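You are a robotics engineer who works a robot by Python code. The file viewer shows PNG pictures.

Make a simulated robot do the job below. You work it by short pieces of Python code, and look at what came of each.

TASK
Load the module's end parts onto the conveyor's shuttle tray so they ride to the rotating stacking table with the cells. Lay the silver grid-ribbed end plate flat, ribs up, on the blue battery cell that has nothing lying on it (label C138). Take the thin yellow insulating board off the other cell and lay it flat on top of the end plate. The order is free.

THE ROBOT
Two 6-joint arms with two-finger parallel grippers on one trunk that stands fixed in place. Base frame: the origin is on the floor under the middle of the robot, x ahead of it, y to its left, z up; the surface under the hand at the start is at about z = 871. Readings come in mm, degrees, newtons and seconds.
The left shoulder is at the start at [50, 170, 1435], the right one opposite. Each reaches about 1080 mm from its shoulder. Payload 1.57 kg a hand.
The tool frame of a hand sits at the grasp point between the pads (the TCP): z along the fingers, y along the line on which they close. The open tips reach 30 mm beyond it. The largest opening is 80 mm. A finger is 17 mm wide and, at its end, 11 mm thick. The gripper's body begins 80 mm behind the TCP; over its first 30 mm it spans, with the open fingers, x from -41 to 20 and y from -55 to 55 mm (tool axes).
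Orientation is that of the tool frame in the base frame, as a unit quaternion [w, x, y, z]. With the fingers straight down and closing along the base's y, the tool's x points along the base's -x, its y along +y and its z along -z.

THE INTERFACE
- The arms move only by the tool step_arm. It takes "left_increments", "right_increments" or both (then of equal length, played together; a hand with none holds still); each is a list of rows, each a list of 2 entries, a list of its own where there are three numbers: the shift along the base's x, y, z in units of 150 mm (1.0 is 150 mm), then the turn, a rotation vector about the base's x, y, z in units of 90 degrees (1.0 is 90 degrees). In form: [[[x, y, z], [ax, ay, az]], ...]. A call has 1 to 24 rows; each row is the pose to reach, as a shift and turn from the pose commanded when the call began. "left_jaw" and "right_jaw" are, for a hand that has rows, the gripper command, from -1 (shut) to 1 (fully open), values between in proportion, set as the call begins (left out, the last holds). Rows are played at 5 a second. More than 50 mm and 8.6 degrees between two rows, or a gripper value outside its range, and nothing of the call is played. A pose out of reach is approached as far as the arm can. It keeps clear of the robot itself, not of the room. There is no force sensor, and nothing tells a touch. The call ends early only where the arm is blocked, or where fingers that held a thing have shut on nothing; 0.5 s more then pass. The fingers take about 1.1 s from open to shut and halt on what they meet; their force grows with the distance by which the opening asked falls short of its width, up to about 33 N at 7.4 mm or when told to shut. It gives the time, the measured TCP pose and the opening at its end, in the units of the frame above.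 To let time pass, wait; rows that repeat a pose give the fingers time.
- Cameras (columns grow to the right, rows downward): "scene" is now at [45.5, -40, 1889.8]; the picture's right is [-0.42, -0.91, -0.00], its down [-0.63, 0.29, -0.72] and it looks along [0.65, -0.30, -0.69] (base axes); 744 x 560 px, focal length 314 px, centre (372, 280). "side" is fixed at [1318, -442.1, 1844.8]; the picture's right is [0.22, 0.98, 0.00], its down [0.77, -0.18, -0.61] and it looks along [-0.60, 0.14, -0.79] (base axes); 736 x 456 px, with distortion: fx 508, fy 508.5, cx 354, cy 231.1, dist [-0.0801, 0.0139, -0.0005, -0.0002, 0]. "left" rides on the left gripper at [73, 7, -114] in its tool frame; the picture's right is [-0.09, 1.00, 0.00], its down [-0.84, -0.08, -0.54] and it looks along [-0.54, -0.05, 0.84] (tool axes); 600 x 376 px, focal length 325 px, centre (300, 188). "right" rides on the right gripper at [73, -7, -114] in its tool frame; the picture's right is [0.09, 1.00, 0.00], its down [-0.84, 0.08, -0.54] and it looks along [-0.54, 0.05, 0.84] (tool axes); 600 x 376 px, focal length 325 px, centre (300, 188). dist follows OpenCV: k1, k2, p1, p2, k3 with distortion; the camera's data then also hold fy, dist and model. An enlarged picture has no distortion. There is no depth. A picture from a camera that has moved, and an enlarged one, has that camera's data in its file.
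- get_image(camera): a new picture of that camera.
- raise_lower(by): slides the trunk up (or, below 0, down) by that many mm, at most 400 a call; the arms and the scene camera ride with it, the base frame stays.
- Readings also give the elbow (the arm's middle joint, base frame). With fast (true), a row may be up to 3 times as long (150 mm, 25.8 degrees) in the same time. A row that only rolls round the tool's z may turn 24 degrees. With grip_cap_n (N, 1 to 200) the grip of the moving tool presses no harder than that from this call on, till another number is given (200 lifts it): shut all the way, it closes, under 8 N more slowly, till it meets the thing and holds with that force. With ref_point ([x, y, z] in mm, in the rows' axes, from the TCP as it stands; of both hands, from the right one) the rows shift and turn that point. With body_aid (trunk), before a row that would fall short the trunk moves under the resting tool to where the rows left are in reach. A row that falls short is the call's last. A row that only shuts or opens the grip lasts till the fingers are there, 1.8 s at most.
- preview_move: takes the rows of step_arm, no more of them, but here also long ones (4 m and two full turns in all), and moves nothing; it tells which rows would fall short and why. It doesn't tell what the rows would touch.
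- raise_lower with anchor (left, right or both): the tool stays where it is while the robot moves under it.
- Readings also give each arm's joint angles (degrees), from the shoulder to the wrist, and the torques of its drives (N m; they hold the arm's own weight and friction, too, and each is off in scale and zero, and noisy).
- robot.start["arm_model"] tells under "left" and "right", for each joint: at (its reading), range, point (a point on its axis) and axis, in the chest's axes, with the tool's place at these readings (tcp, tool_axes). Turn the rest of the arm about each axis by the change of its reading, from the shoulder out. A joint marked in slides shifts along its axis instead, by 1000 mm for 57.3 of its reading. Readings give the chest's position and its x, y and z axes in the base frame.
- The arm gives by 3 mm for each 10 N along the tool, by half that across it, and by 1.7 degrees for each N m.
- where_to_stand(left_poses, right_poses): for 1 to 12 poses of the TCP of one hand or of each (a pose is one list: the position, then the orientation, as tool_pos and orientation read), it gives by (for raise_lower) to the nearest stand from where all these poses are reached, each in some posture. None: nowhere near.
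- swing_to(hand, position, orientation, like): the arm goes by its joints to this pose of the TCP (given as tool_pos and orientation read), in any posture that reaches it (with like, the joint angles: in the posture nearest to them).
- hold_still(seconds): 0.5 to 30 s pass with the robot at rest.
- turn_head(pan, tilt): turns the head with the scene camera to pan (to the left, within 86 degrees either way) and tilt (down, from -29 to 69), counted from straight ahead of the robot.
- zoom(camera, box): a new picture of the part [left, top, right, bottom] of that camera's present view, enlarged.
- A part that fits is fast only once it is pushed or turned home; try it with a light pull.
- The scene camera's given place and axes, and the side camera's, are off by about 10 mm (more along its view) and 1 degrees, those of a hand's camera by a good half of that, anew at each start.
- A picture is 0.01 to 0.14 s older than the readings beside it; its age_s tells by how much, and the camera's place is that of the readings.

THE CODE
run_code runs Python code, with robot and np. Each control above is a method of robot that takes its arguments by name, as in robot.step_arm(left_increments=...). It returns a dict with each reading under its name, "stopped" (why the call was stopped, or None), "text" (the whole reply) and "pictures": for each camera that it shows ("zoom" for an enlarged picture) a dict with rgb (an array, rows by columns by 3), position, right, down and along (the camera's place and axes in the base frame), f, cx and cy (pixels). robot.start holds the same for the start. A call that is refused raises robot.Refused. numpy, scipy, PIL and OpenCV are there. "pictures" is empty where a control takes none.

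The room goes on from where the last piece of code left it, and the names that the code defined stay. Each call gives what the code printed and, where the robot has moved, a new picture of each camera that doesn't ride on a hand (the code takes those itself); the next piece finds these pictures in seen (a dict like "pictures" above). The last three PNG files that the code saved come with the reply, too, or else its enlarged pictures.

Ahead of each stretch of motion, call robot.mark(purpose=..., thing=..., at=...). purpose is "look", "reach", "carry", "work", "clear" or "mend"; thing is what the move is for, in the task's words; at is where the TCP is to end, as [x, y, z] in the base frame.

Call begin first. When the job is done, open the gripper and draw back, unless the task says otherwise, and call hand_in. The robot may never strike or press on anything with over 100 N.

Request:
begin()

```text
The code runs in /workdir/runs/start0.
clock: 0.0
left_tool_pos: [793.8, 169.4, 1214.4]
left_orientation: [0.0, 0.0, 1.0, 0.0]
left_width: 80.1
left_joint angles: [0.0, 0.0, 8.9, 10.7, 0.0, -90.0, 0.0]
left_joint torques: [0.0, -0.03, 0.12, 0.28, 0.01, -0.01, 0.0]
left_elbow: [694.0, 167.9, 1435.4]
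right_tool_pos: [441.5, -647.3, 1213.1]
right_orientation: [0.0, 0.001, 1.0, 0.001]
right_width: 79.8
right_joint angles: [50.7, 0.0, 6.1, 6.4, 0.0, -90.0, -50.7]
right_joint torques: [0.12, -0.02, -0.46, -0.29, -0.02, 0.0, -0.02]
right_elbow: [378.4, -569.2, 1434.4]
trunk travel left (down, up): [-940.0, 30.0]
chest position: [0.6, -1.3, 1433.9]
chest axes: [[1.0, 0.0, -0.0005], [0.0, 1.0, 0.0007], [0.0005, -0.0007, 1.0]]
head pan, tilt: [-24.6, 43.9]
at 0 s; pictures: scene, side
```

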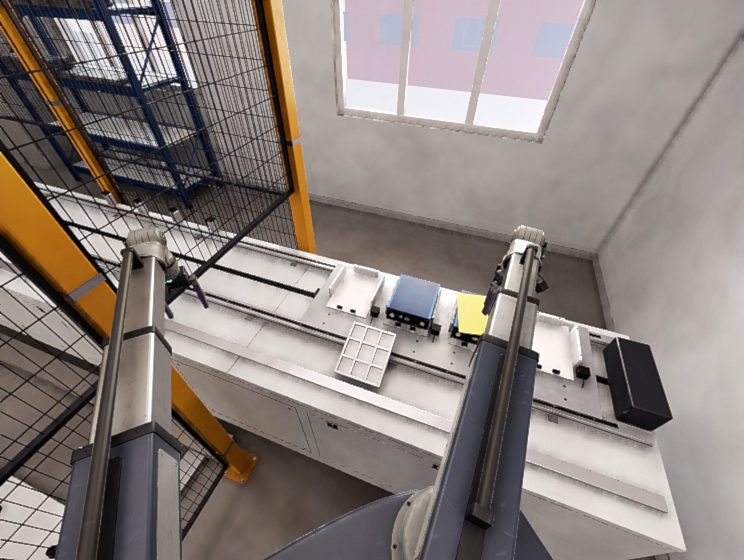

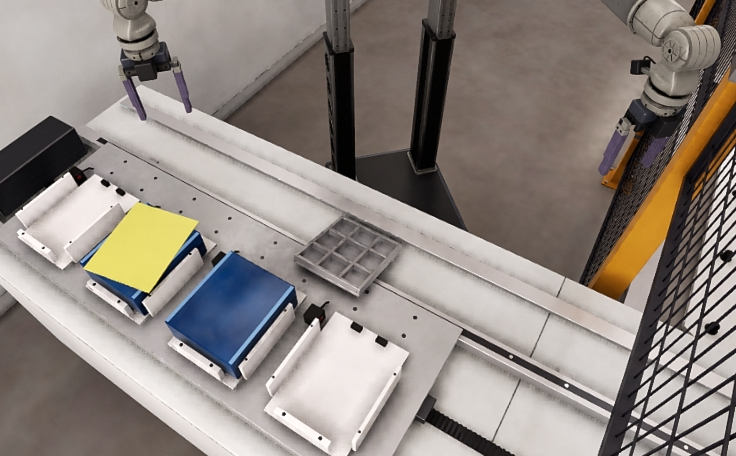

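```python
from PIL import Image
import json
S=robot.start
print(S.keys())
print(S['arm_model'])
for k,p in S['pictures'].items():
    print(k,{a:b for a,b in p.items() if a!='rgb'})
def sv(p,n):
    Image.fromarray(p['rgb'].astype(np.uint8)).save(n)
z1=robot.zoom(camera='side',box=[270,190,430,320])['pictures']['zoom']; sv(z1,'z1.png')
z2=robot.zoom(camera='side',box=[140,230,330,400])['pictures']['zoom']; sv(z2,'z2.png')
z3=robot.zoom(camera='side',box=[60,180,240,340])['pictures']['zoom']; sv(z3,'z3.png')
for z in (z1,z2,z3): print(z['rgb'].shape,{a:b for a,b in z.items() if a!='rgb'})
```

```text
dict_keys(['stopped', 'text', 'clock', 'left_tool_pos', 'left_orientation', 'left_width', 'left_joint angles', 'left_joint torques', 'left_elbow', 'right_tool_pos', 'right_orientation', 'right_width', 'right_joint angles', 'right_joint torques', 'right_elbow', 'trunk travel left (down, up)', 'chest position', 'chest axes', 'head pan, tilt', 'pictures', 'arm_model'])
{'left': {'at': [0.0, 0.0, 8.88, 10.75, 0.0, -90.0, 0.0], 'range': [[-107.0, 107.0], [0.0, 0.0], [0.0, 14.0], [0.0, 14.0], [-164.0, 164.0], [-115.0, 115.0], [-172.0, 172.0]], 'point': [[49.4, 170.9, -109.4], [49.3, 171.0, 0.6], [484.3, 171.0, 0.8], [691.9, 171.0, 0.9], [691.9, 171.0, 0.9], [791.9, 171.0, 1.0], [791.9, 170.9, -64.0]], 'axis': [[-0.0005, 0.0007, 1.0], [0.0, 0.0, 0.0], [1.0, 0.0, 0.0005], [1.0, 0.0, 0.0005], [-1.0, 0.0, -0.0005], [0.0, -1.0, 0.0006], [-0.0004, 0.0006, 1.0]], 'slides': [False, False, True, True, False, False, False], 'tcp': [792.0, 170.8, -219.0], 'tool_axes': [[-1.0, 0.0, -0.0004], [0.0001, 1.0, -0.0006], [0.0004, -0.0006, -1.0]]}, 'right': {'at': [50.69, 0.0, 6.07, 6.36, 0.0, -90.0, -50.69], 'range': [[-107.0, 107.0], [0.0, 0.0], [0.0, 14.0], [0.0, 14.0], [-164.0, 164.0], [-115.0,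 115.0], [-172.0, 172.0]], 'point': [[49.4, -169.1, -109.2], [49.3, -169.0, 0.8], [293.8, -467.7, 1.1], [376.9, -569.1, 1.2], [376.9, -569.1, 1.2], [440.2, -646.4, 1.3], [440.3, -646.5, -63.7]], 'axis': [[0.0005, -0.0007, -1.0], [0.0, 0.0, 0.0], [0.6336, -0.7737, 0.0008], [0.6336, -0.7737, 0.0008], [0.6336, -0.7737, 0.0008], [-0.7737, -0.6336, 0.0001], [0.0004, -0.0007, -1.0]], 'slides': [False, False, True, True, False, False, False], 'tcp': [440.3, -646.6, -218.7], 'tool_axes': [[-1.0, 0.0, -0.0004], [0.0, 1.0, -0.0007], [0.0004, -0.0007, -1.0]]}}
scene {'position': array([  45.5,  -40. , 1889.8]), 'right': array([-4.160e-01, -9.094e-01, -4.000e-04]), 'down': array([-0.6312,  0.289 , -0.7198]), 'along': array([ 0.6547, -0.2992, -0.6942]), 'f': 314.4, 'cx': 372.0, 'cy': 280.0, 'age_s': 0.047}
right {'position': array([ 368.3, -655.7, 1328.9]), 'right': array([-0.093 ,  0.9957,  0.0011]), 'down': array([0.8368, 0.0775, 0.542 ]), 'along': array([ 0.5396,  0.0513, -0.8403]), 'f': 325.2, 'cx': 300.0, 'cy': 188.0, 'age_s': 0.03}
left {'position': array([ 719.9,  175.3, 1328.2]), 'right': array([9.190e-02, 9.957e-01, 4.000e-04]), 'down': array([ 0.8376, -0.0775,  0.5408]), 'along': array([ 0.5385, -0.0493, -0.8411]), 'f': 325.2, 'cx': 300.0, 'cy': 188.0, 'age_s': 0.037}
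side {'position': array([1318. , -442.1, 1844.8]), 'right': array([0.2218, 0.9751, 0.    ]), 'down': array([ 0.7695, -0.1751, -0.6142]), 'along': array([-0.5989,  0.1363, -0.7891]), 'f': 508.0, 'cx': 354.0, 'cy': 231.1, 'fy': 508.5, 'dist': array([-0.0801,  0.0139, -0.0005, -0.0002,  0.    ]), 'model': 'radial', 'age_s': 0.043}
(454, 736, 3) {'position': array([1318. , -442.1, 1844.8]), 'right': array([0.2218, 0.9751, 0.    ]), 'down': array([ 0.7695, -0.1751, -0.6142]), 'along': array([-0.5989,  0.1363, -0.7891]), 'f': 1770.8, 'cx': 381.9, 'cy': 143.3, 'age_s': 0.043}
(454, 736, 3) {'position': array([1318. , -442.1, 1844.8]), 'right': array([0.2218, 0.9751, 0.    ]), 'down': array([ 0.7695, -0.1751, -0.6142]), 'along': array([-0.5989,  0.1363, -0.7891]), 'f': 1328.1, 'cx': 685.6, 'cy': 2.7, 'age_s': 0.043}
(454, 736, 3) {'position': array([1318. , -442.1, 1844.8]), 'right': array([0.2218, 0.9751, 0.    ]), 'down': array([ 0.7695, -0.1751, -0.6142]), 'along': array([-0.5989,  0.1363, -0.7891]), 'f': 1401.6, 'cx': 944.0, 'cy': 144.5, 'age_s': 0.043}
at 0 s; pictures: z1.png, z2.png, z3.png
```

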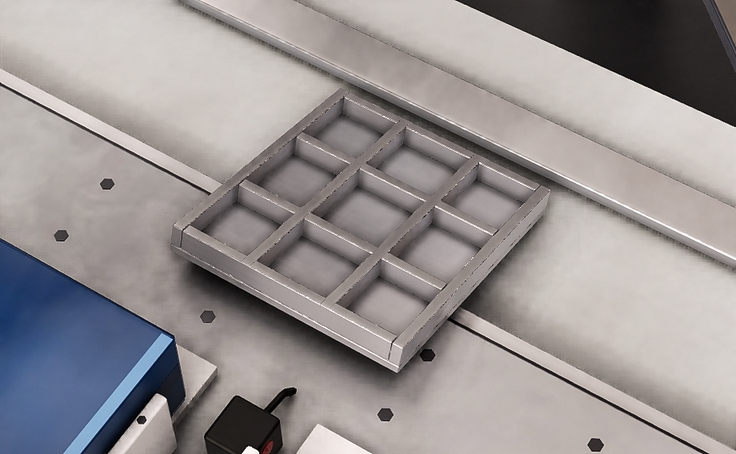

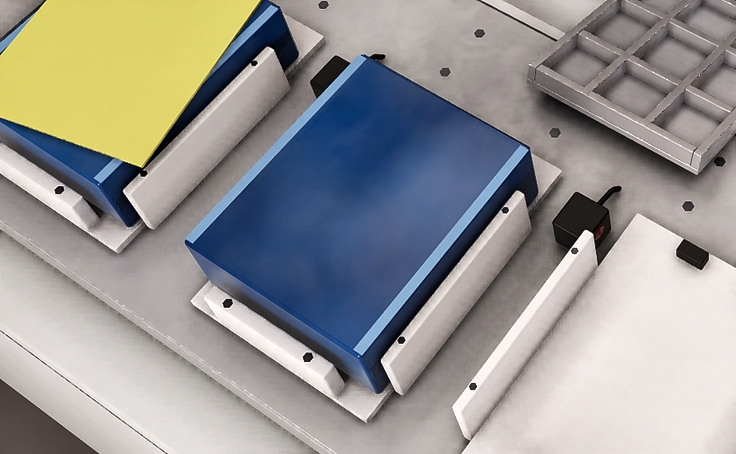

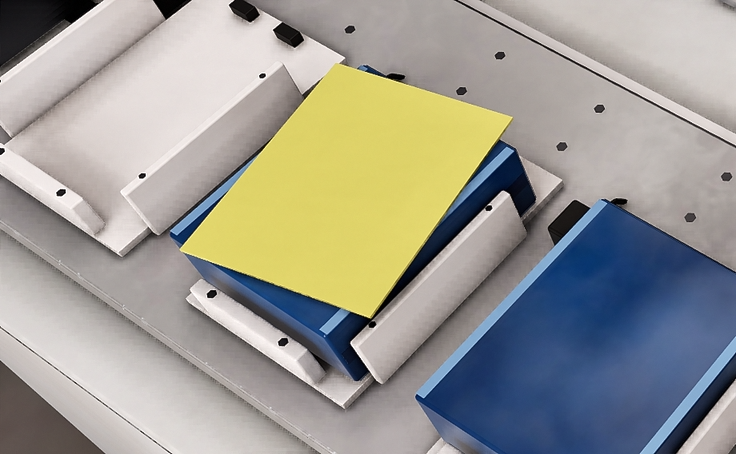

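```python
s1=robot.zoom(camera='scene',box=[320,310,420,400])['pictures']['zoom']; sv(s1,'s1.png')
s2=robot.zoom(camera='scene',box=[375,260,505,350])['pictures']['zoom']; sv(s2,'s2.png')
r0=robot.get_image(camera='right')['pictures']['right']; sv(r0,'r0.png')
for z in (s1,s2,r0): print(z['rgb'].shape,{a:b for a,b in z.items() if a!='rgb'})
```

```text
(560, 744, 3) {'position': array([  45.5,  -40. , 1889.8]), 'right': array([-4.160e-01, -9.094e-01, -4.000e-04]), 'down': array([-0.6312,  0.289 , -0.7198]), 'along': array([ 0.6547, -0.2992, -0.6942]), 'f': 1956.2, 'cx': 384.4, 'cy': -186.7, 'age_s': 0.047}
(560, 744, 3) {'position': array([  45.5,  -40. , 1889.8]), 'right': array([-4.160e-01, -9.094e-01, -4.000e-04]), 'down': array([-0.6312,  0.289 , -0.7198]), 'along': array([ 0.6547, -0.2992, -0.6942]), 'f': 1799.2, 'cx': -17.2, 'cy': 136.9, 'age_s': 0.047}
(376, 600, 3) {'position': array([ 368.3, -655.7, 1328.9]), 'right': array([-0.093 ,  0.9957,  0.0011]), 'down': array([0.8368, 0.0775, 0.542 ]), 'along': array([ 0.5396,  0.0513, -0.8403]), 'f': 325.2, 'cx': 300.0, 'cy': 188.0, 'age_s': 0.03}
at 0 s; pictures: s1.png, s2.png, r0.png
```

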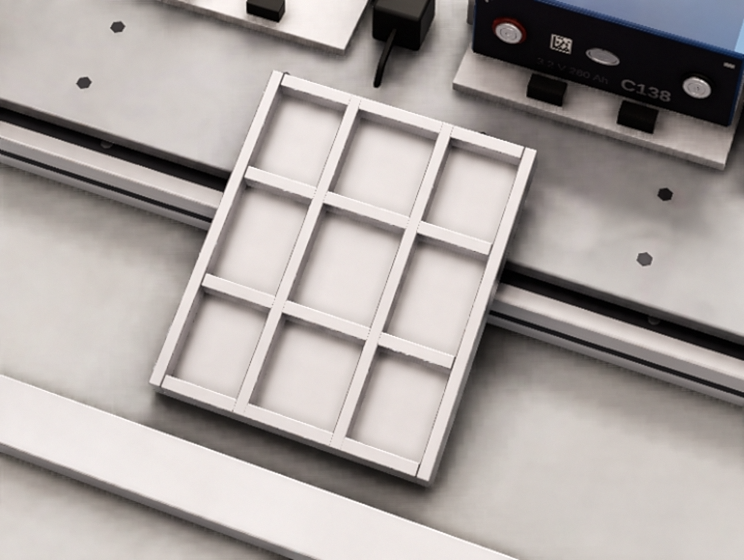

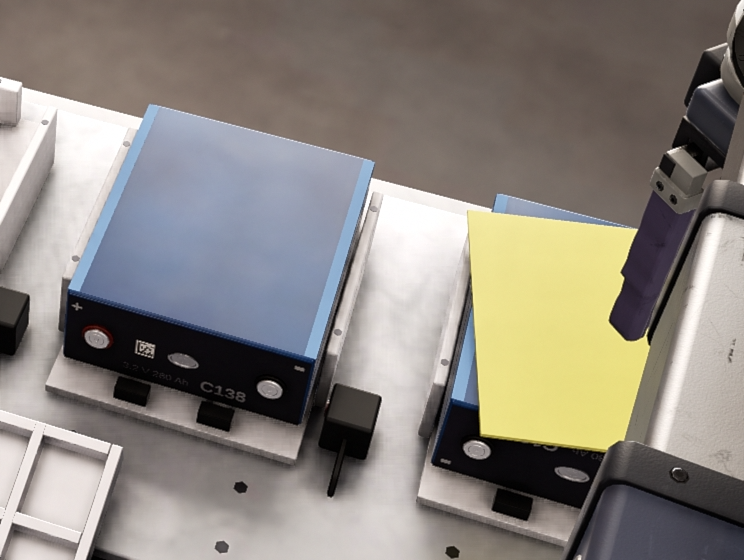

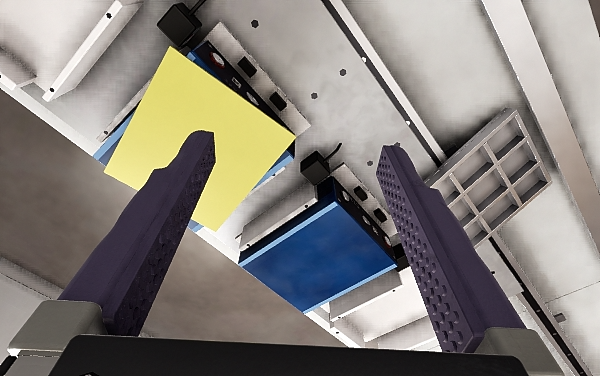

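```python
def ray(p,u,v):
    d=p['along']+p['right']*(u-p['cx'])/p['f']+p['down']*(v-p['cy'])/p.get('fy',p['f'])
    return np.array(p['position'],float),d/np.linalg.norm(d)
def tri(*obs):
    A=np.zeros((3,3));b=np.zeros(3);R=[]
    for p,u,v in obs:
        o,d=ray(p,u,v);M=np.eye(3)-np.outer(d,d);A+=M;b+=M@o;R.append((o,M))
    X=np.linalg.solve(A,b)
    return X,[round(float(np.linalg.norm(M@(X-o))),1) for o,M in R]
def atz(p,u,v,z):
    o,d=ray(p,u,v);return o+d*(z-o[2])/d[2]
def proj(p,X):
    d=np.array(X,float)-p['position'];w=d@p['along']
    return np.array([p['cx']+p['f']*(d@p['right'])/w,p['cy']+p.get('fy',p['f'])*(d@p['down'])/w])
np.set_printoptions(precision=1,suppress=True)
print('plate')
for a,b in [((275,71),(399,347)),((536,150),(175,224)),((430,481),(343,88)),((150,383),(550,188))]:
    print(tri((s1,*a),(z1,*b)))
print('cell')
for a,b in [((149,104),(360,356)),((375,161),(185,241)),((315,361),(361,54)),((68,290),(529,148))]:
    print(tri((s2,*a),(z2,*b)))
print('board')
for a,b in [((467,210),(372,318)),((480,435),(513,117))]:
    print(tri((s2,*a),(z3,*b)))
r1=robot.zoom(camera='right',box=[70,20,330,250])['pictures']['zoom']; sv(r1,'r1.png')
r2=robot.zoom(camera='right',box=[220,160,430,330])['pictures']['zoom']; sv(r2,'r2.png')
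r3=robot.zoom(camera='right',box=[400,90,580,260])['pictures']['zoom']; sv(r3,'r3.png')
```

```text
plate
(array([ 773.9, -302.7,  921.8]), [4.9, 4.9])
(array([ 653.1, -422.4,  921.4]), [3.7, 3.7])
(array([ 515.6, -285.6,  859.6]), [2.6, 2.6])
(array([ 636.6, -164.2,  861.7]), [3.8, 3.8])
cell
(array([ 903. , -576.1,  959.4]), [5.0, 5.0])
(array([ 782.1, -698.1,  956.8]), [3.4, 3.4])
(array([ 639.3, -557.2,  957.1]), [3.9, 3.9])
(array([ 760.6, -435.7,  959.6]), [4.4, 4.4])
board
(array([ 711.2, -728.9,  958.6]), [3.4, 3.4])
(array([ 543.2, -620.2,  959. ]), [4.6, 4.6])
at 0 s; pictures: r1.png, r2.png, r3.png
```

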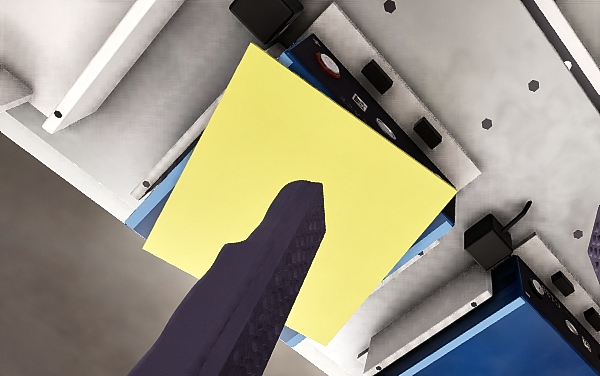

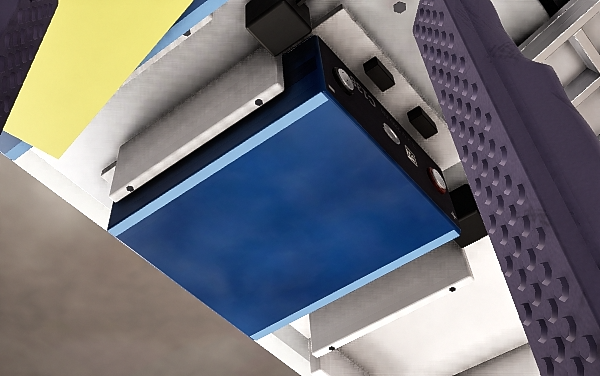

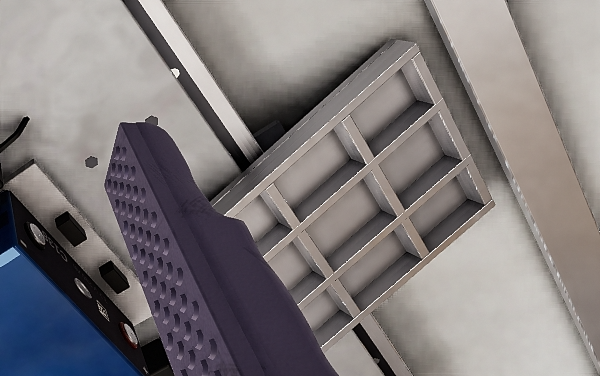

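```python
l0=robot.get_image(camera='left')['pictures']['left']; sv(l0,'l0.png')
r=robot.preview_move(right_increments=[[[0,0,-0.3],[0,0,0]],[[0,0,-1],[0,0,0]],[[0,0,-2],[0,0,0]]])
print(r['text'])
r=robot.preview_move(right_increments=[[[1.3,2.3,0],[0,0,0.5]]])
print(r['text'])
print(robot.where_to_stand(right_poses=[[645,-294,910,0,0,1,0]])['text'])
print(robot.where_to_stand(right_poses=[[645,-294,910,0,0,1,0],[645,-294,1100,0,0,1,0]])['text'])
a=robot.zoom(camera='side',box=[520,0,736,220])['pictures']['zoom']; sv(a,'a.png')
b=robot.zoom(camera='side',box=[60,0,260,130])['pictures']['zoom']; sv(b,'b.png')
```

```text
right hand would fall short: row 1, 2, 3 (row 1: the arm can't take that pose from this posture; short by 44.0 mm and 0.0 degrees; the last pose is in reach with the trunk moved by -300.0 mm; with body_aid the robot looks for a place from which the rows are in reach)
every row is in reach
by: None
by: None
at 0 s; pictures: scene, side, l0.png, a.png, b.png
```

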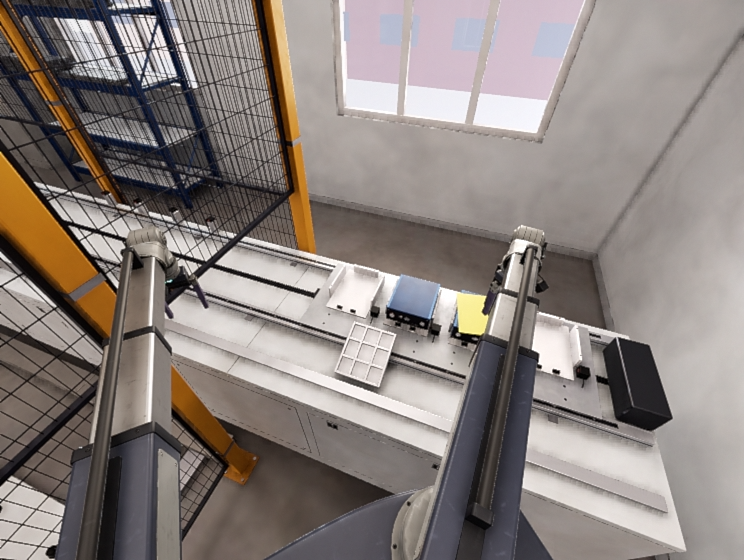

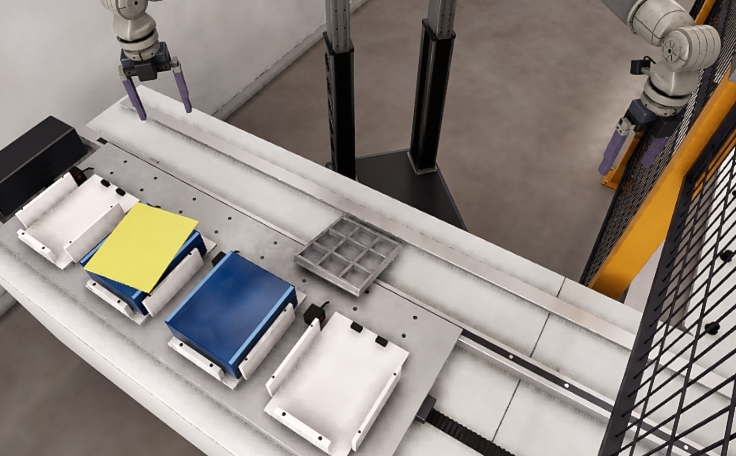

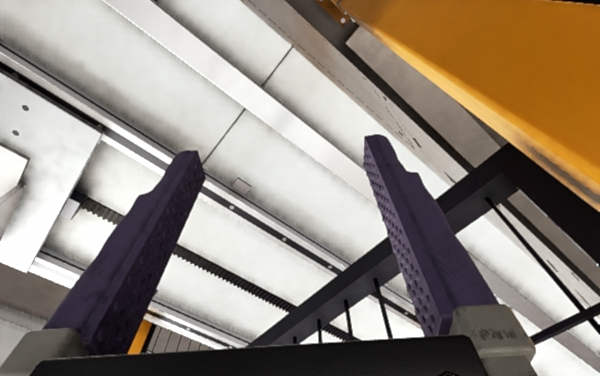

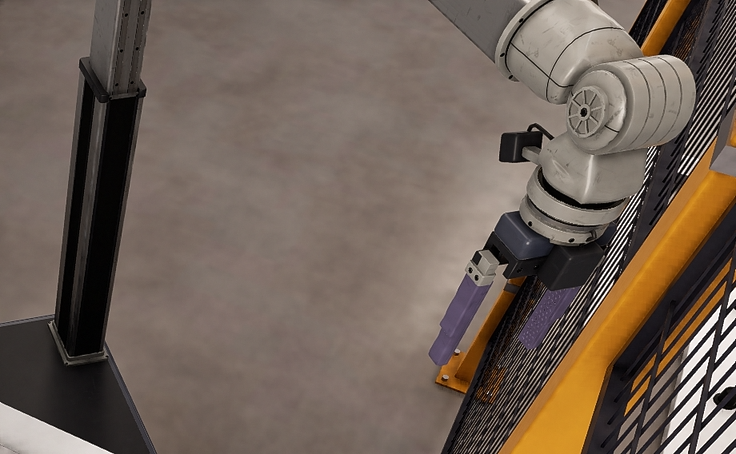

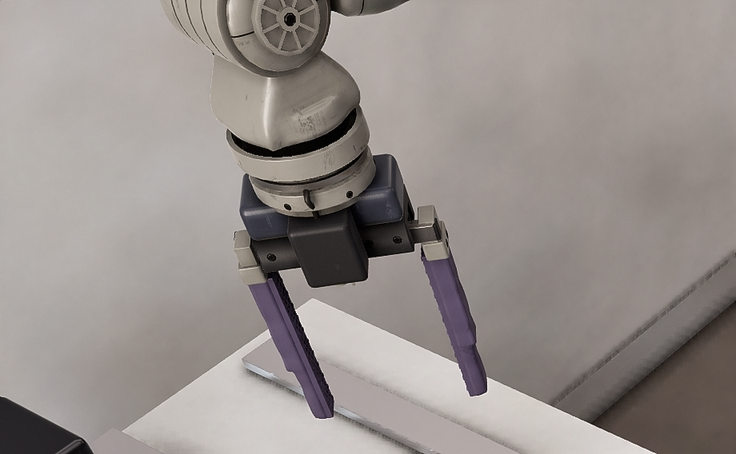

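```python
import cv2, time
from scipy.spatial.transform import Rotation as Rot
from scipy import ndimage as ndi
def Z(cam,box): return robot.zoom(camera=cam,box=[float(x) for x in box])['pictures']['zoom']
def ortho(p,z,ur,vr,res=1.0,ang=-44.6):
    a=np.radians(ang);U=np.array([np.cos(a),np.sin(a),0]);V=np.array([-np.sin(a),np.cos(a),0])
    us=np.arange(ur[1],ur[0],-res);vs=np.arange(vr[1],vr[0],-res)
    X=us[:,None,None]*U+vs[None,:,None]*V+np.array([0,0,z])
    d=X-p['position'];w=d@p['along'];x=d@p['right']/w;y=d@p['down']/w
    if 'dist' in p:
        k=p['dist'];r2=x*x+y*y;s=1+k[0]*r2+k[1]*r2*r2
        x,y=x*s+2*k[2]*x*y+k[3]*(r2+2*x*x),y*s+k[2]*(r2+2*y*y)+2*k[3]*x*y
    mx=(p['cx']+p['f']*x-0.5).astype(np.float32);my=(p['cy']+p.get('fy',p['f'])*y-0.5).astype(np.float32)
    mx[w<=0]=-10
    return cv2.remap(p['rgb'].astype(np.uint8),mx,my,cv2.INTER_LINEAR)
def grid(im,ur,vr,res,step=100):
    im=im.copy()
    for u in range(int(np.ceil(ur[0]/step))*step,int(ur[1]),step):
        y=int((ur[1]-u)/res);cv2.line(im,(0,y),(im.shape[1],y),(0,200,0),1);cv2.putText(im,str(u),(2,y-2),0,0.4,(255,0,0),1)
    for v in range(int(np.ceil(vr[0]/step))*step,int(vr[1]),step):
        x=int((vr[1]-v)/res);cv2.line(im,(x,0),(x,im.shape[0]),(0,200,0),1);cv2.putText(im,str(v),(x+2,12),0,0.4,(255,0,0),1)
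    return im
ur=(300,1200);vr=(-700,900)
for n in ('side','scene','right'):
    Image.fromarray(grid(ortho(S['pictures'][n],871,ur,vr,1.4),ur,vr,1.4)).save('o_%s.png'%n)
t=time.time(); Z('side',[270,190,430,320]); print(time.time()-t)
for dz in (-1,-3,-6,-10,-20):
    print(dz,robot.preview_move(right_increments=[[[0,0,dz/150],[0,0,0]]])['text'])
```

```text
1.334303617477417
-1 every row is in reach
-3 every row is in reach
-6 right hand would fall short: row 1 (row 1: the arm can't take that pose from this posture; short by 6.0 mm and 0.0 degrees; no clear posture reaches the last pose from here; with body_aid the robot looks for a place from which the rows are in reach)
-10 right hand would fall short: row 1 (row 1: the arm can't take that pose from this posture; short by 10.0 mm and 0.0 degrees; no clear posture reaches the last pose from here; with body_aid the robot looks for a place from which the rows are in reach)
-20 right hand would fall short: row 1 (row 1: the arm can't take that pose from this posture; short by 20.0 mm and 0.0 degrees; no clear posture reaches the last pose from here; with body_aid the robot looks for a place from which the rows are in reach)
at 0 s; pictures: scene, side, o_side.png, o_scene.png, o_right.png
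```

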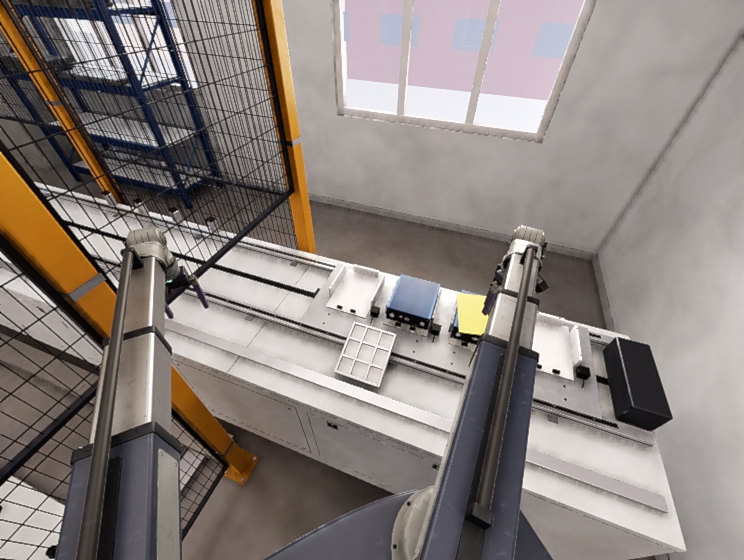

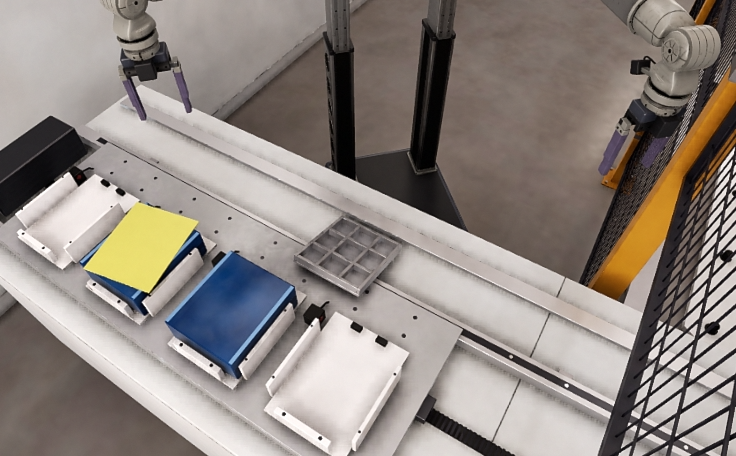

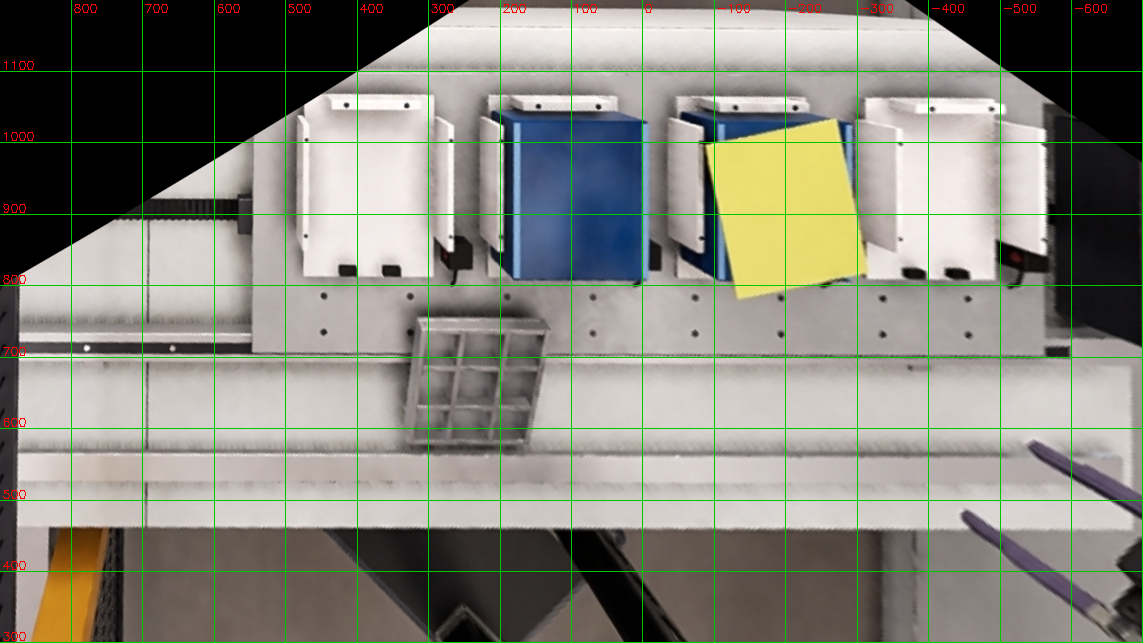

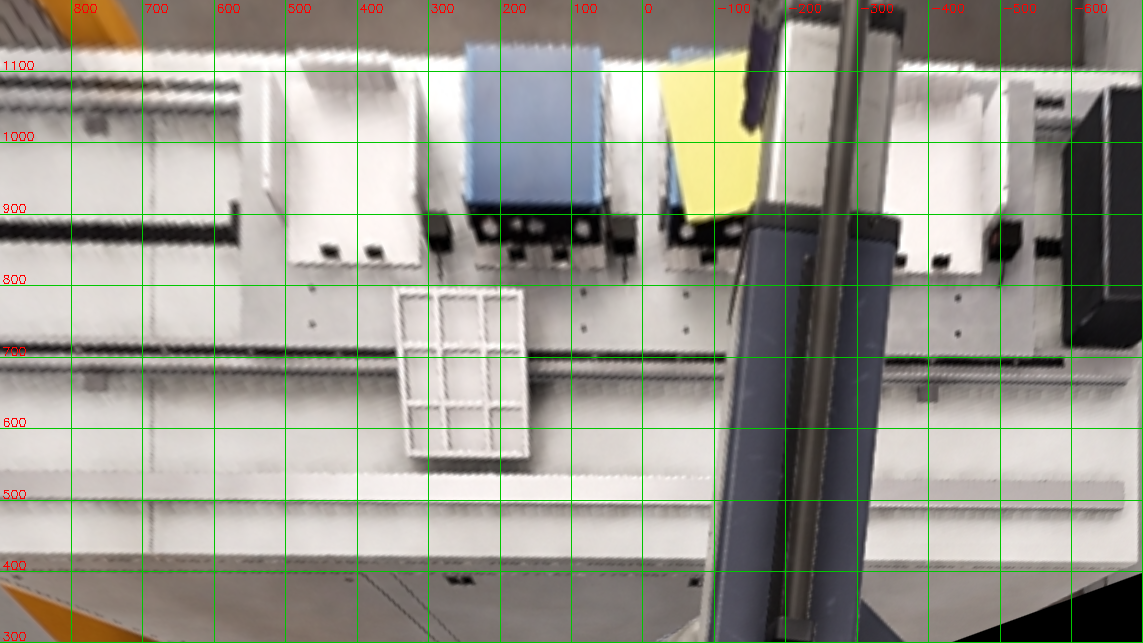

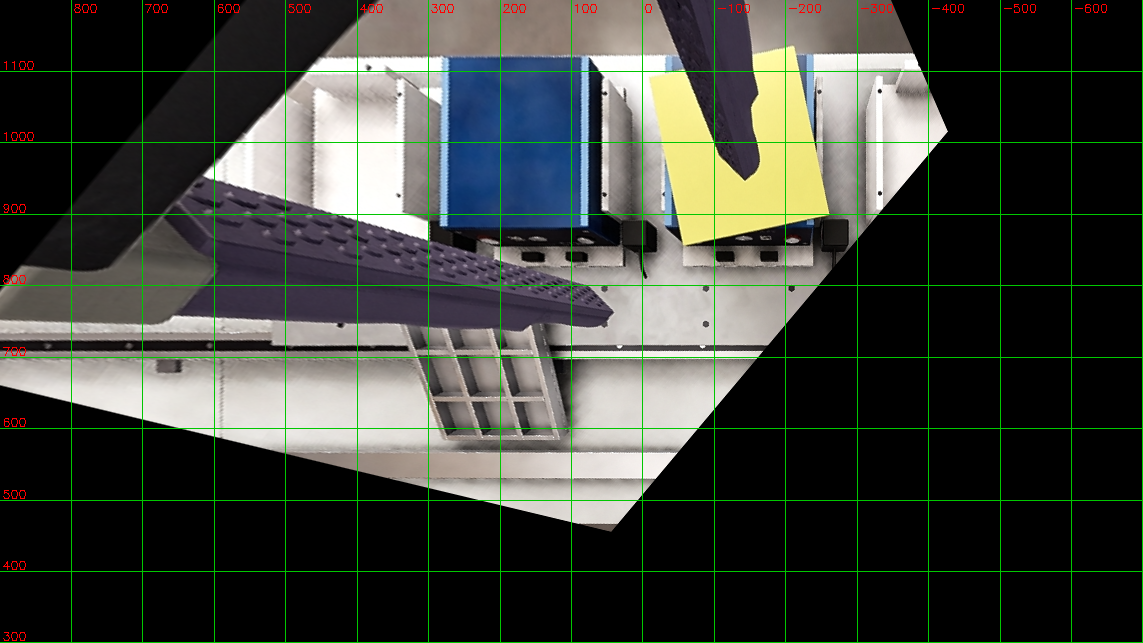

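```python
a_=np.radians(-44.6);U0=np.array([np.cos(a_),np.sin(a_),0]);V0=np.array([-np.sin(a_),np.cos(a_),0]);EZ=np.array([0,0,1.])
def uvz(u,v,z): return u*U0+v*V0+z*EZ
def n2pix(p,x,y):
    if 'dist' in p:
        k=p['dist'];r2=x*x+y*y;s=1+k[0]*r2+k[1]*r2*r2
        x,y=x*s+2*k[2]*x*y+k[3]*(r2+2*x*x),y*s+k[2]*(r2+2*y*y)+2*k[3]*x*y
    return np.array([p['cx']+p['f']*x,p['cy']+p.get('fy',p['f'])*y])
def projd(p,X):
    d=np.array(X,float)-p['position'];w=d@p['along']
    return n2pix(p,d@p['right']/w,d@p['down']/w)
def zoom_at(cam,p,X,mag=6):
    H,W=p['rgb'].shape[:2];c=projd(p,X);w,h=W/mag/2,H/mag/2
    c=np.clip(c,[w,h],[W-w,H-h])
    return Z(cam,[c[0]-w,c[1]-h,c[0]+w,c[1]+h])
def blob(z,c,rad):
    g=z['rgb'].astype(float).mean(2);H,W=g.shape
    x0,x1,y0,y1=[int(t) for t in (max(c[0]-rad,0),min(c[0]+rad,W),max(c[1]-rad,0),min(c[1]+rad,H))]
    if x1-x0<8 or y1-y0<8: return None
    s=ndi.gaussian_filter(g[y0:y1,x0:x1],0.8)
    bg=np.percentile(s,70);th=(bg+s.min())/2
    L,n=ndi.label(s<th);best=None
    for i in range(1,n+1):
        m=L==i
        if m.sum()<12 or m[0].any() or m[-1].any() or m[:,0].any() or m[:,-1].any(): continue
        yy,xx=np.nonzero(m);q=np.array([xx.mean()+x0+.5,yy.mean()+y0+.5]);d=np.linalg.norm(q-c)
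        if best is None or d<best[0]: best=(d,q,m.sum())
    return best
OBS=[]
def add(cam,z,pid,u,v,sig=1.5):
    OBS.append(dict(cam=cam,pid=pid,pos=np.array(z['position'],float),R=np.array([z['right'],z['down'],z['along']]).T,xy=np.array([(u-z['cx'])/z['f'],(v-z['cy'])/z['f']]),sig=max(sig/z['f'],4e-4)))
P0=S['pictures']
guess={'side':{'A0':(785,446),'B0':(735,446),'A1':(784,325),'A2':(784,189),'A3':(783,69),'B3':(733,69),'A4':(782,-74),'B4':(732,-74),'A5':(782,-194),'B5':(732,-194),'A6':(781,-337),'B6':(731,-337),'A7':(781,-456),'B7':(731,-456)},
'scene':{'A0':(796,463),'B0':(746,463),'A3':(790,83),'B3':(740,83),'A4':(787,-61),'B4':(737,-61),'A7':(783,-441),'B7':(733,-441)},
'right':{'A3':(796,54),'A4':(796,-89),'B4':(746,-89),'A5':(796,-208)}}
for cam,G in guess.items():
    for k,(u,v) in G.items():
        X=uvz(u,v,871);z=zoom_at(cam,P0[cam],X);c=proj(z,X);b=blob(z,c,45)
        print(cam,k,b)
        if b: add(cam,z,k,*b[1],sig=1.0)
f1=zoom_at('side',P0['side'],np.array(S['right_tool_pos'])+[0,0,10]);sv(f1,'f1.png')
f2=zoom_at('side',P0['side'],np.array(S['left_tool_pos'])+[0,0,10]);sv(f2,'f2.png')
f3=Z('right',[160,100,440,220]);sv(f3,'f3.png')
for f,n in ((f1,'right'),(f2,'left'),(f3,'right')):
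    T=np.array(S[n+'_tool_pos'])
    print([ (dx,dy,proj(f,T+[dx,dy,-30])) for dy in (-40,40) for dx in (-8.5,8.5)])
```

```text
side A0 (np.float64(4.19448407984149), array([366.5, 229.1]), np.int64(512))
side B0 (np.float64(3.6699055449631697), array([368.2, 227.7]), np.int64(478))
side A1 (np.float64(4.74309299287562), array([368., 231.]), np.int64(462))
side A2 (np.float64(4.014207061522842), array([371.5, 229.3]), np.int64(397))
side A3 (np.float64(3.8087010483513266), array([370.4, 229.8]), np.int64(376))
side B3 (np.float64(2.974971351057006), array([371., 229.]), np.int64(350))
side A4 (np.float64(3.9713383338520214), array([370.4, 231. ]), np.int64(328))
side B4 (np.float64(2.5657728699812337), array([370.8, 230.3]), np.int64(309))
side A5 (np.float64(2.8840849611164803), array([371.9, 230.5]), np.int64(302))
side B5 (np.float64(1.8810723446162871), array([372.2, 230.2]), np.int64(274))
side A6 (np.float64(3.0804084265307474), array([373. , 232.5]), np.int64(258))
side B6 (np.float64(2.2984475401829614), array([373.1, 232. ]), np.int64(234))
side A7 (np.float64(1.4425469535495832), array([373.9, 231.1]), np.int64(225))
side B7 (np.float64(0.8522305055447272), array([373.6, 231. ]), np.int64(219))
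scene A0 (np.float64(0.6861469436953999), array([371.4, 279.4]), np.int64(110))
scene B0 (np.float64(0.9117835616497142), array([371.4, 279.9]), np.int64(96))
scene A3 (np.float64(1.4982160037534935), array([371.1, 278.9]), np.int64(138))
scene B3 (np.float64(1.598369691325965), array([370.7, 278.8]), np.int64(106))
scene A4 (np.float64(3.0896821879223), array([370.7, 277.1]), np.int64(149))
scene B4 (np.float64(3.3120414665645486), array([370.1, 277.1]), np.int64(132))
scene A7 (np.float64(0.6637773495606332), array([371.2, 279.9]), np.int64(182))
scene B7 (np.float64(1.193842185168684), array([370.8, 279.1]), np.int64(200))
right A3 (np.float64(2.1822800566935006), array([299.3, 189.8]), np.int64(854))
right A4 (np.float64(6.497601192798043), array([301. , 194.4]), np.int64(1203))
right B4 (np.float64(7.470967133933204), array([300.5, 195.3]), np.int64(1346))
right A5 (np.float64(5.825413166352684), array([297.7, 143.2]), np.int64(1688))
[(-8.5, -40, array([292.9, 324.6])), (8.5, -40, array([291.3, 355.4])), (-8.5, 40, array([524.3, 292.3])), (8.5, 40, array([525. , 322.5]))]
[(-8.5, -40, array([183.6, 321.3])), (8.5, -40, array([210.5, 358.3])), (-8.5, 40, array([404.7, 282.5])), (8.5, 40, array([433.7, 318.7]))]
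[(-8.5, -40, array([131.7, 125.8])), (8.5, -40, array([134.3, 192.6])), (-8.5, 40, array([483.1, 155.9])), (8.5, 40, array([466.6, 219.5]))]
at 0 s; pictures: f1.png, f2.png, f3.png
```

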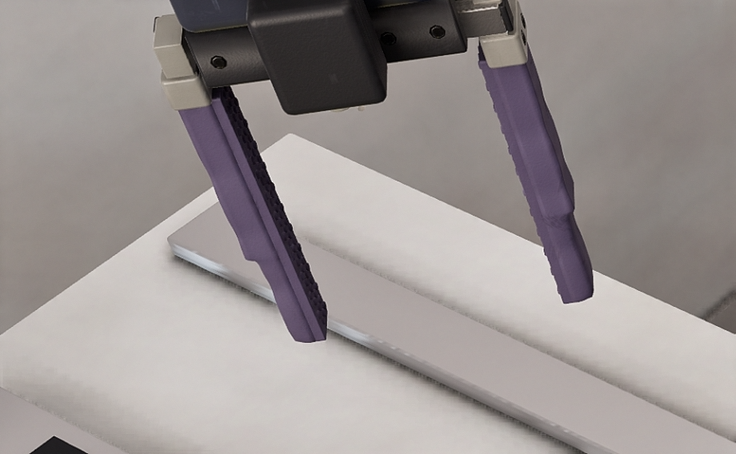

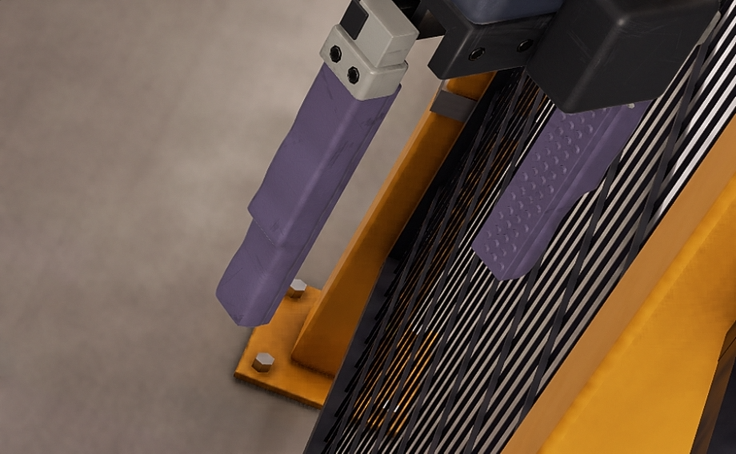

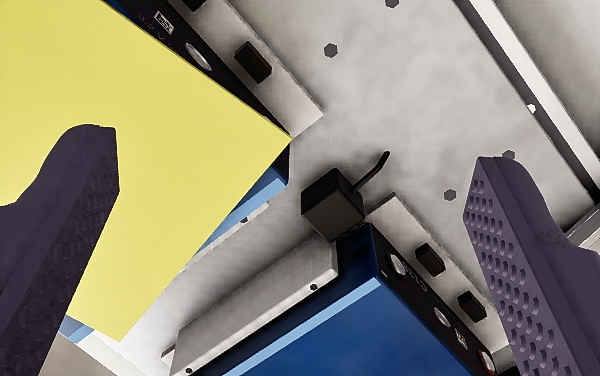

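```python
KNOWN={}
def Rq(q): return Rot.from_quat([q[1],q[2],q[3],q[0]]).as_matrix()
def addtip(cam,z,T,q,tp,u,v,sig=3):
    k='K%d'%len(KNOWN);KNOWN[k]=np.array(T)+Rq(q)@np.array(tp,float);add(cam,z,k,u,v,sig)
TR,QR,TL,QL=S['right_tool_pos'],S['right_orientation'],S['left_tool_pos'],S['left_orientation']
addtip('side',f1,TR,QR,(-8.3,-40,30),326,339)
addtip('side',f1,TR,QR,(-8.3,40,30),563,303)
addtip('side',f2,TL,QL,(-8.3,40,30),499,281)
addtip('side',f2,TL,QL,(8.3,40,30),473,246)
addtip('side',f2,TL,QL,(-8.3,-40,30),268,323)
addtip('right',f3,TR,QR,(8.3,-40,30),115,127)
addtip('right',f3,TR,QR,(-8.3,-40,30),119,192)
addtip('right',f3,TR,QR,(8.3,40,30),477,157)
addtip('right',f3,TR,QR,(-8.3,40,30),463,219)
for k,a,b in [('pFL',(275,71),(402,347)),('pFR',(536,150),(174,224)),('pNR',(430,481),(343,88)),('pNL',(150,383),(550,188))]:
    add('scene',s1,k,*a,sig=2);add('side',z1,k,*b,sig=2)
for k,a,b,c in [('cFL',(149,104),(360,356),(254,340)),('cFR',(375,161),(185,241),(107,231)),('cNR',(315,361),(361,54),(323,90)),('cNL',(68,290),(529,148),(459,236))]:
    add('scene',s2,k,*a,sig=2);add('side',z2,k,*b,sig=2);add('right',r2,k,*c,sig=2)
add('scene',s2,'bFL',467,210);add('scene',s2,'bNL',480,435)
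for k,a,b in [('bFL',(372,318),(327,346)),('bNL',(513,117),(458,190)),('bNR',(336,63),(250,42)),('bFR',(180,250),(142,248))]:
    add('side',z3,k,*a);add('right',r1,k,*b)
add('right',r3,'pNR',416,43,2);add('right',r3,'pNL',495,205,2)
from scipy.optimize import least_squares
CAMS=['scene','side','right'];PRI={'scene':(10,15,1.0),'side':(10,15,1.0),'right':(6,8,0.6)}
CAL={c:np.zeros(6) for c in CAMS}
def cor(p,cam):
    R=np.array([p['right'],p['down'],p['along']]).T;c=CAL[cam];q=dict(p)
    q['position']=np.array(p['position'])+R@c[:3];R2=R@Rot.from_rotvec(np.radians(c[3:])).as_matrix()
    q['right'],q['down'],q['along']=R2.T;return q
def BA(verbose=True):
    global PTS
    ids=sorted({o['pid'] for o in OBS if o['pid'] not in KNOWN})
    ids=[i for i in ids if sum(o['pid']==i for o in OBS)>1]
    X0=[]
    for i in ids:
        A=np.zeros((3,3));b=np.zeros(3)
        for o in OBS:
            if o['pid']==i:
                d=o['R']@np.r_[o['xy'],1];d/=np.linalg.norm(d);M=np.eye(3)-np.outer(d,d);A+=M;b+=M@o['pos']
        X0.append(np.linalg.solve(A,b))
    ob=[o for o in OBS if o['pid'] in KNOWN or o['pid'] in ids]
    ix={k:i for i,k in enumerate(ids)};nc=6*len(CAMS)
    groups=[[i for i in ids if i[0] in 'AB'],[i for i in ids if i[0]=='c'],[i for i in ids if i[0]=='b'],[i for i in ids if i[0]=='H']]
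    def res(x):
        C={c:x[6*i:6*i+6] for i,c in enumerate(CAMS)};X=x[nc:].reshape(-1,3);r=[]
        RC={c:Rot.from_rotvec(np.radians(C[c][3:])).as_matrix() for c in CAMS}
        for o in ob:
            P=KNOWN[o['pid']] if o['pid'] in KNOWN else X[ix[o['pid']]]
            d=RC[o['cam']].T@(o['R'].T@(P-o['pos'])-C[o['cam']][:3])
            r+=list((d[:2]/d[2]-o['xy'])/np.hypot(o['sig'],0.3/d[2]))
        for c in CAMS:
            a,b,e=PRI[c];r+=list(C[c]/np.array([a,a,b,e,e,e]))
        for g in groups:
            if len(g)>1:
                zz=X[[ix[i] for i in g],2];r+=list((zz-zz.mean())/0.3)
        return np.array(r)
    x0=np.r_[np.concatenate([CAL[c] for c in CAMS]),np.array(X0).ravel()]
    s=least_squares(res,x0,loss='soft_l1',f_scale=2)
    cov=np.linalg.inv(s.jac.T@s.jac);sd=np.sqrt(np.diag(cov))
    for i,c in enumerate(CAMS):
        CAL[c]=s.x[6*i:6*i+6];print(c,np.round(CAL[c],2).tolist(),np.round(sd[6*i:6*i+6],2).tolist())
    PTS={k:s.x[nc:].reshape(-1,3)[i] for k,i in ix.items()}
    r=res(s.x);print('rms',np.sqrt((r**2).mean()))
    for j,o in enumerate(ob):
        e=np.linalg.norm(r[2*j:2*j+2])
        if e>2.5: print('  big',o['cam'],o['pid'],round(e,1))
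    if verbose:
        for k,i in ix.items(): print(k,PTS[k],'uv',np.array([PTS[k]@U0,PTS[k]@V0]),'sd',sd[nc+3*i:nc+3*i+3])
BA()
```

```text
scene [5.02, -2.73, 10.64, -0.35, 0.86, -0.58] [4.8, 6.08, 2.77, 0.28, 0.21, 0.14]
side [-2.7, -0.88, 6.49, -0.5, -0.7, 0.34] [4.43, 3.83, 1.19, 0.22, 0.21, 0.07]
right [2.99, -2.13, 3.03, -0.63, -0.22, 0.17] [0.7, 1.02, 1.05, 0.33, 0.16, 0.19]
rms 0.33128267900835706
A0 [ 876.6 -252.6  868.1] uv [801.6 435.7] sd [1.2 1.2 2.1]
A3 [ 611.6 -518.5  868.1] uv [799.5  60.2] sd [1.5 0.9 2.1]
A4 [ 510.7 -619.9  868.1] uv [798.9 -82.7] sd [1.6 1.  2.1]
A5 [ 426.2 -705.   868.2] uv [ 798.4 -202.7] sd [1.8 1.3 2.2]
A7 [ 239.7 -891.7  868.1] uv [ 796.8 -466.6] sd [2.3 2.3 2.1]
B0 [ 841.2 -217.3  868.1] uv [751.5 435.9] sd [1.2 1.2 2.1]
B3 [ 576.3 -483.2  868.1] uv [749.7  60.6] sd [1.5 0.9 2.1]
B4 [ 475.3 -584.6  868.2] uv [748.9 -82.5] sd [1.6 1.  2.1]
B7 [ 204.4 -856.4  868.1] uv [ 746.9 -466.3] sd [2.3 2.2 2.2]
bFL [ 705.9 -750.9  949.9] uv [1029.9  -39. ] sd [1.7 1.2 1.9]
bFR [ 611.9 -895.5  950. ] uv [1064.4 -208. ] sd [1.9 1.7 1.9]
bNL [ 538.3 -641.8  949.9] uv [834. -79.] sd [1.6 1.1 1.9]
bNR [ 444.8 -786.5  950. ] uv [ 869.  -247.7] sd [1.7 1.5 1.9]
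cFL [ 898.  -597.7  947.1] uv [1059.1  205. ] sd [1.8 1.4 2.3]
cFR [ 776.8 -720.   947.1] uv [1058.7   32.8] sd [1.8 1.4 2.2]
cNL [ 756.9 -456.7  947.2] uv [859.6 206.3] sd [1.6 1.2 2.2]
cNR [ 634.4 -578.4  947.1] uv [857.8  33.6] sd [1.6 1.1 2.2]
pFL [ 770.1 -322.5  908.5] uv [774.8 311.1] sd [1.6 1.3 2.6]
pFR [ 648.9 -444.   909.5] uv [773.8 139.5] sd [1.7 1.2 2.5]
pNL [ 633.3 -185.9  845.7] uv [581.4 312.3] sd [1.7 1.3 2.9]
pNR [ 511.7 -308.   845.1] uv [580.6 139.9] sd [1.8 1.3 2.7]
at 0 s; pictures: none, as the robot has not moved
```

```python
def plateframe():
    c=sum(PTS[k] for k in('pFL','pFR','pNL','pNR'))/4
    e1=PTS['pFL']+PTS['pFR']-PTS['pNL']-PTS['pNR'];e1/=np.linalg.norm(e1)
    e2=PTS['pFL']-PTS['pFR']+PTS['pNL']-PTS['pNR'];e2-=e1*(e1@e2);e2/=np.linalg.norm(e2)
    return c,e1,e2,np.cross(e1,e2)
pc,e1,e2,e3=plateframe();print(pc,np.degrees(np.arctan2(e1[1],e1[0])),np.degrees(np.arcsin(e1[2])),np.degrees(np.arcsin(e2[2])))
def rect(p,c,ea,eb,ar,br,res=0.25,step=10):
    As=np.arange(ar[1],ar[0],-res)-res/2;Bs=np.arange(br[1],br[0],-res)-res/2
    X=c+As[:,None,None]*ea+Bs[None,:,None]*eb
    d=X-p['position'];w=d@p['along']
    mx=(p['cx']+p['f']*(d@p['right'])/w-.5).astype(np.float32);my=(p['cy']+p['f']*(d@p['down'])/w-.5).astype(np.float32)
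    im=cv2.remap(p['rgb'].astype(np.uint8),mx,my,cv2.INTER_CUBIC)
    for a in range(int(np.ceil(ar[0]/step))*step,int(ar[1]),step):
        y=int((ar[1]-a)/res);cv2.putText(im,str(a),(2,y+4),0,0.35,(255,0,0),1)
        for b in range(int(np.ceil(br[0]/step))*step,int(br[1]),step):
            x=int((br[1]-b)/res);cv2.circle(im,(x,y),1,(0,200,0),-1)
    for b in range(int(np.ceil(br[0]/step))*step,int(br[1]),step):
        cv2.putText(im,str(b),(int((br[1]-b)/res)-10,10),0,0.35,(255,0,0),1)
    return im
g1=zoom_at('side',P0['side'],pc,4.6);g2=zoom_at('scene',P0['scene'],pc,6)
Image.fromarray(rect(cor(g1,'side'),pc,e1,e2,(-120,120),(-110,110))).save('g1.png')
Image.fromarray(rect(cor(g2,'scene'),pc,e1,e2,(-120,120),(-110,110))).save('g2.png')
Image.fromarray(rect(cor(r3,'right'),pc,e1,e2,(-120,120),(-120,110))).save('g3.png')
for n,g in (('side',g1),('scene',g2),('right',r3)):
    d=cor(g,n)['position']-pc;print(n,d@e1,d@e2,d@e3)
```

```text
[ 641.  -315.1  877.2] -44.84800979411839 18.209634027014076 -0.08039522118665698
side 839.5645686524965 381.5317738536469 738.1408407244979
scene -260.42545985895583 -228.01498080842606 1145.5933892718233
right 182.2526974712608 -432.60226486277367 411.0077053254054
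at 0 s; pictures: g1.png, g2.png, g3.png
```

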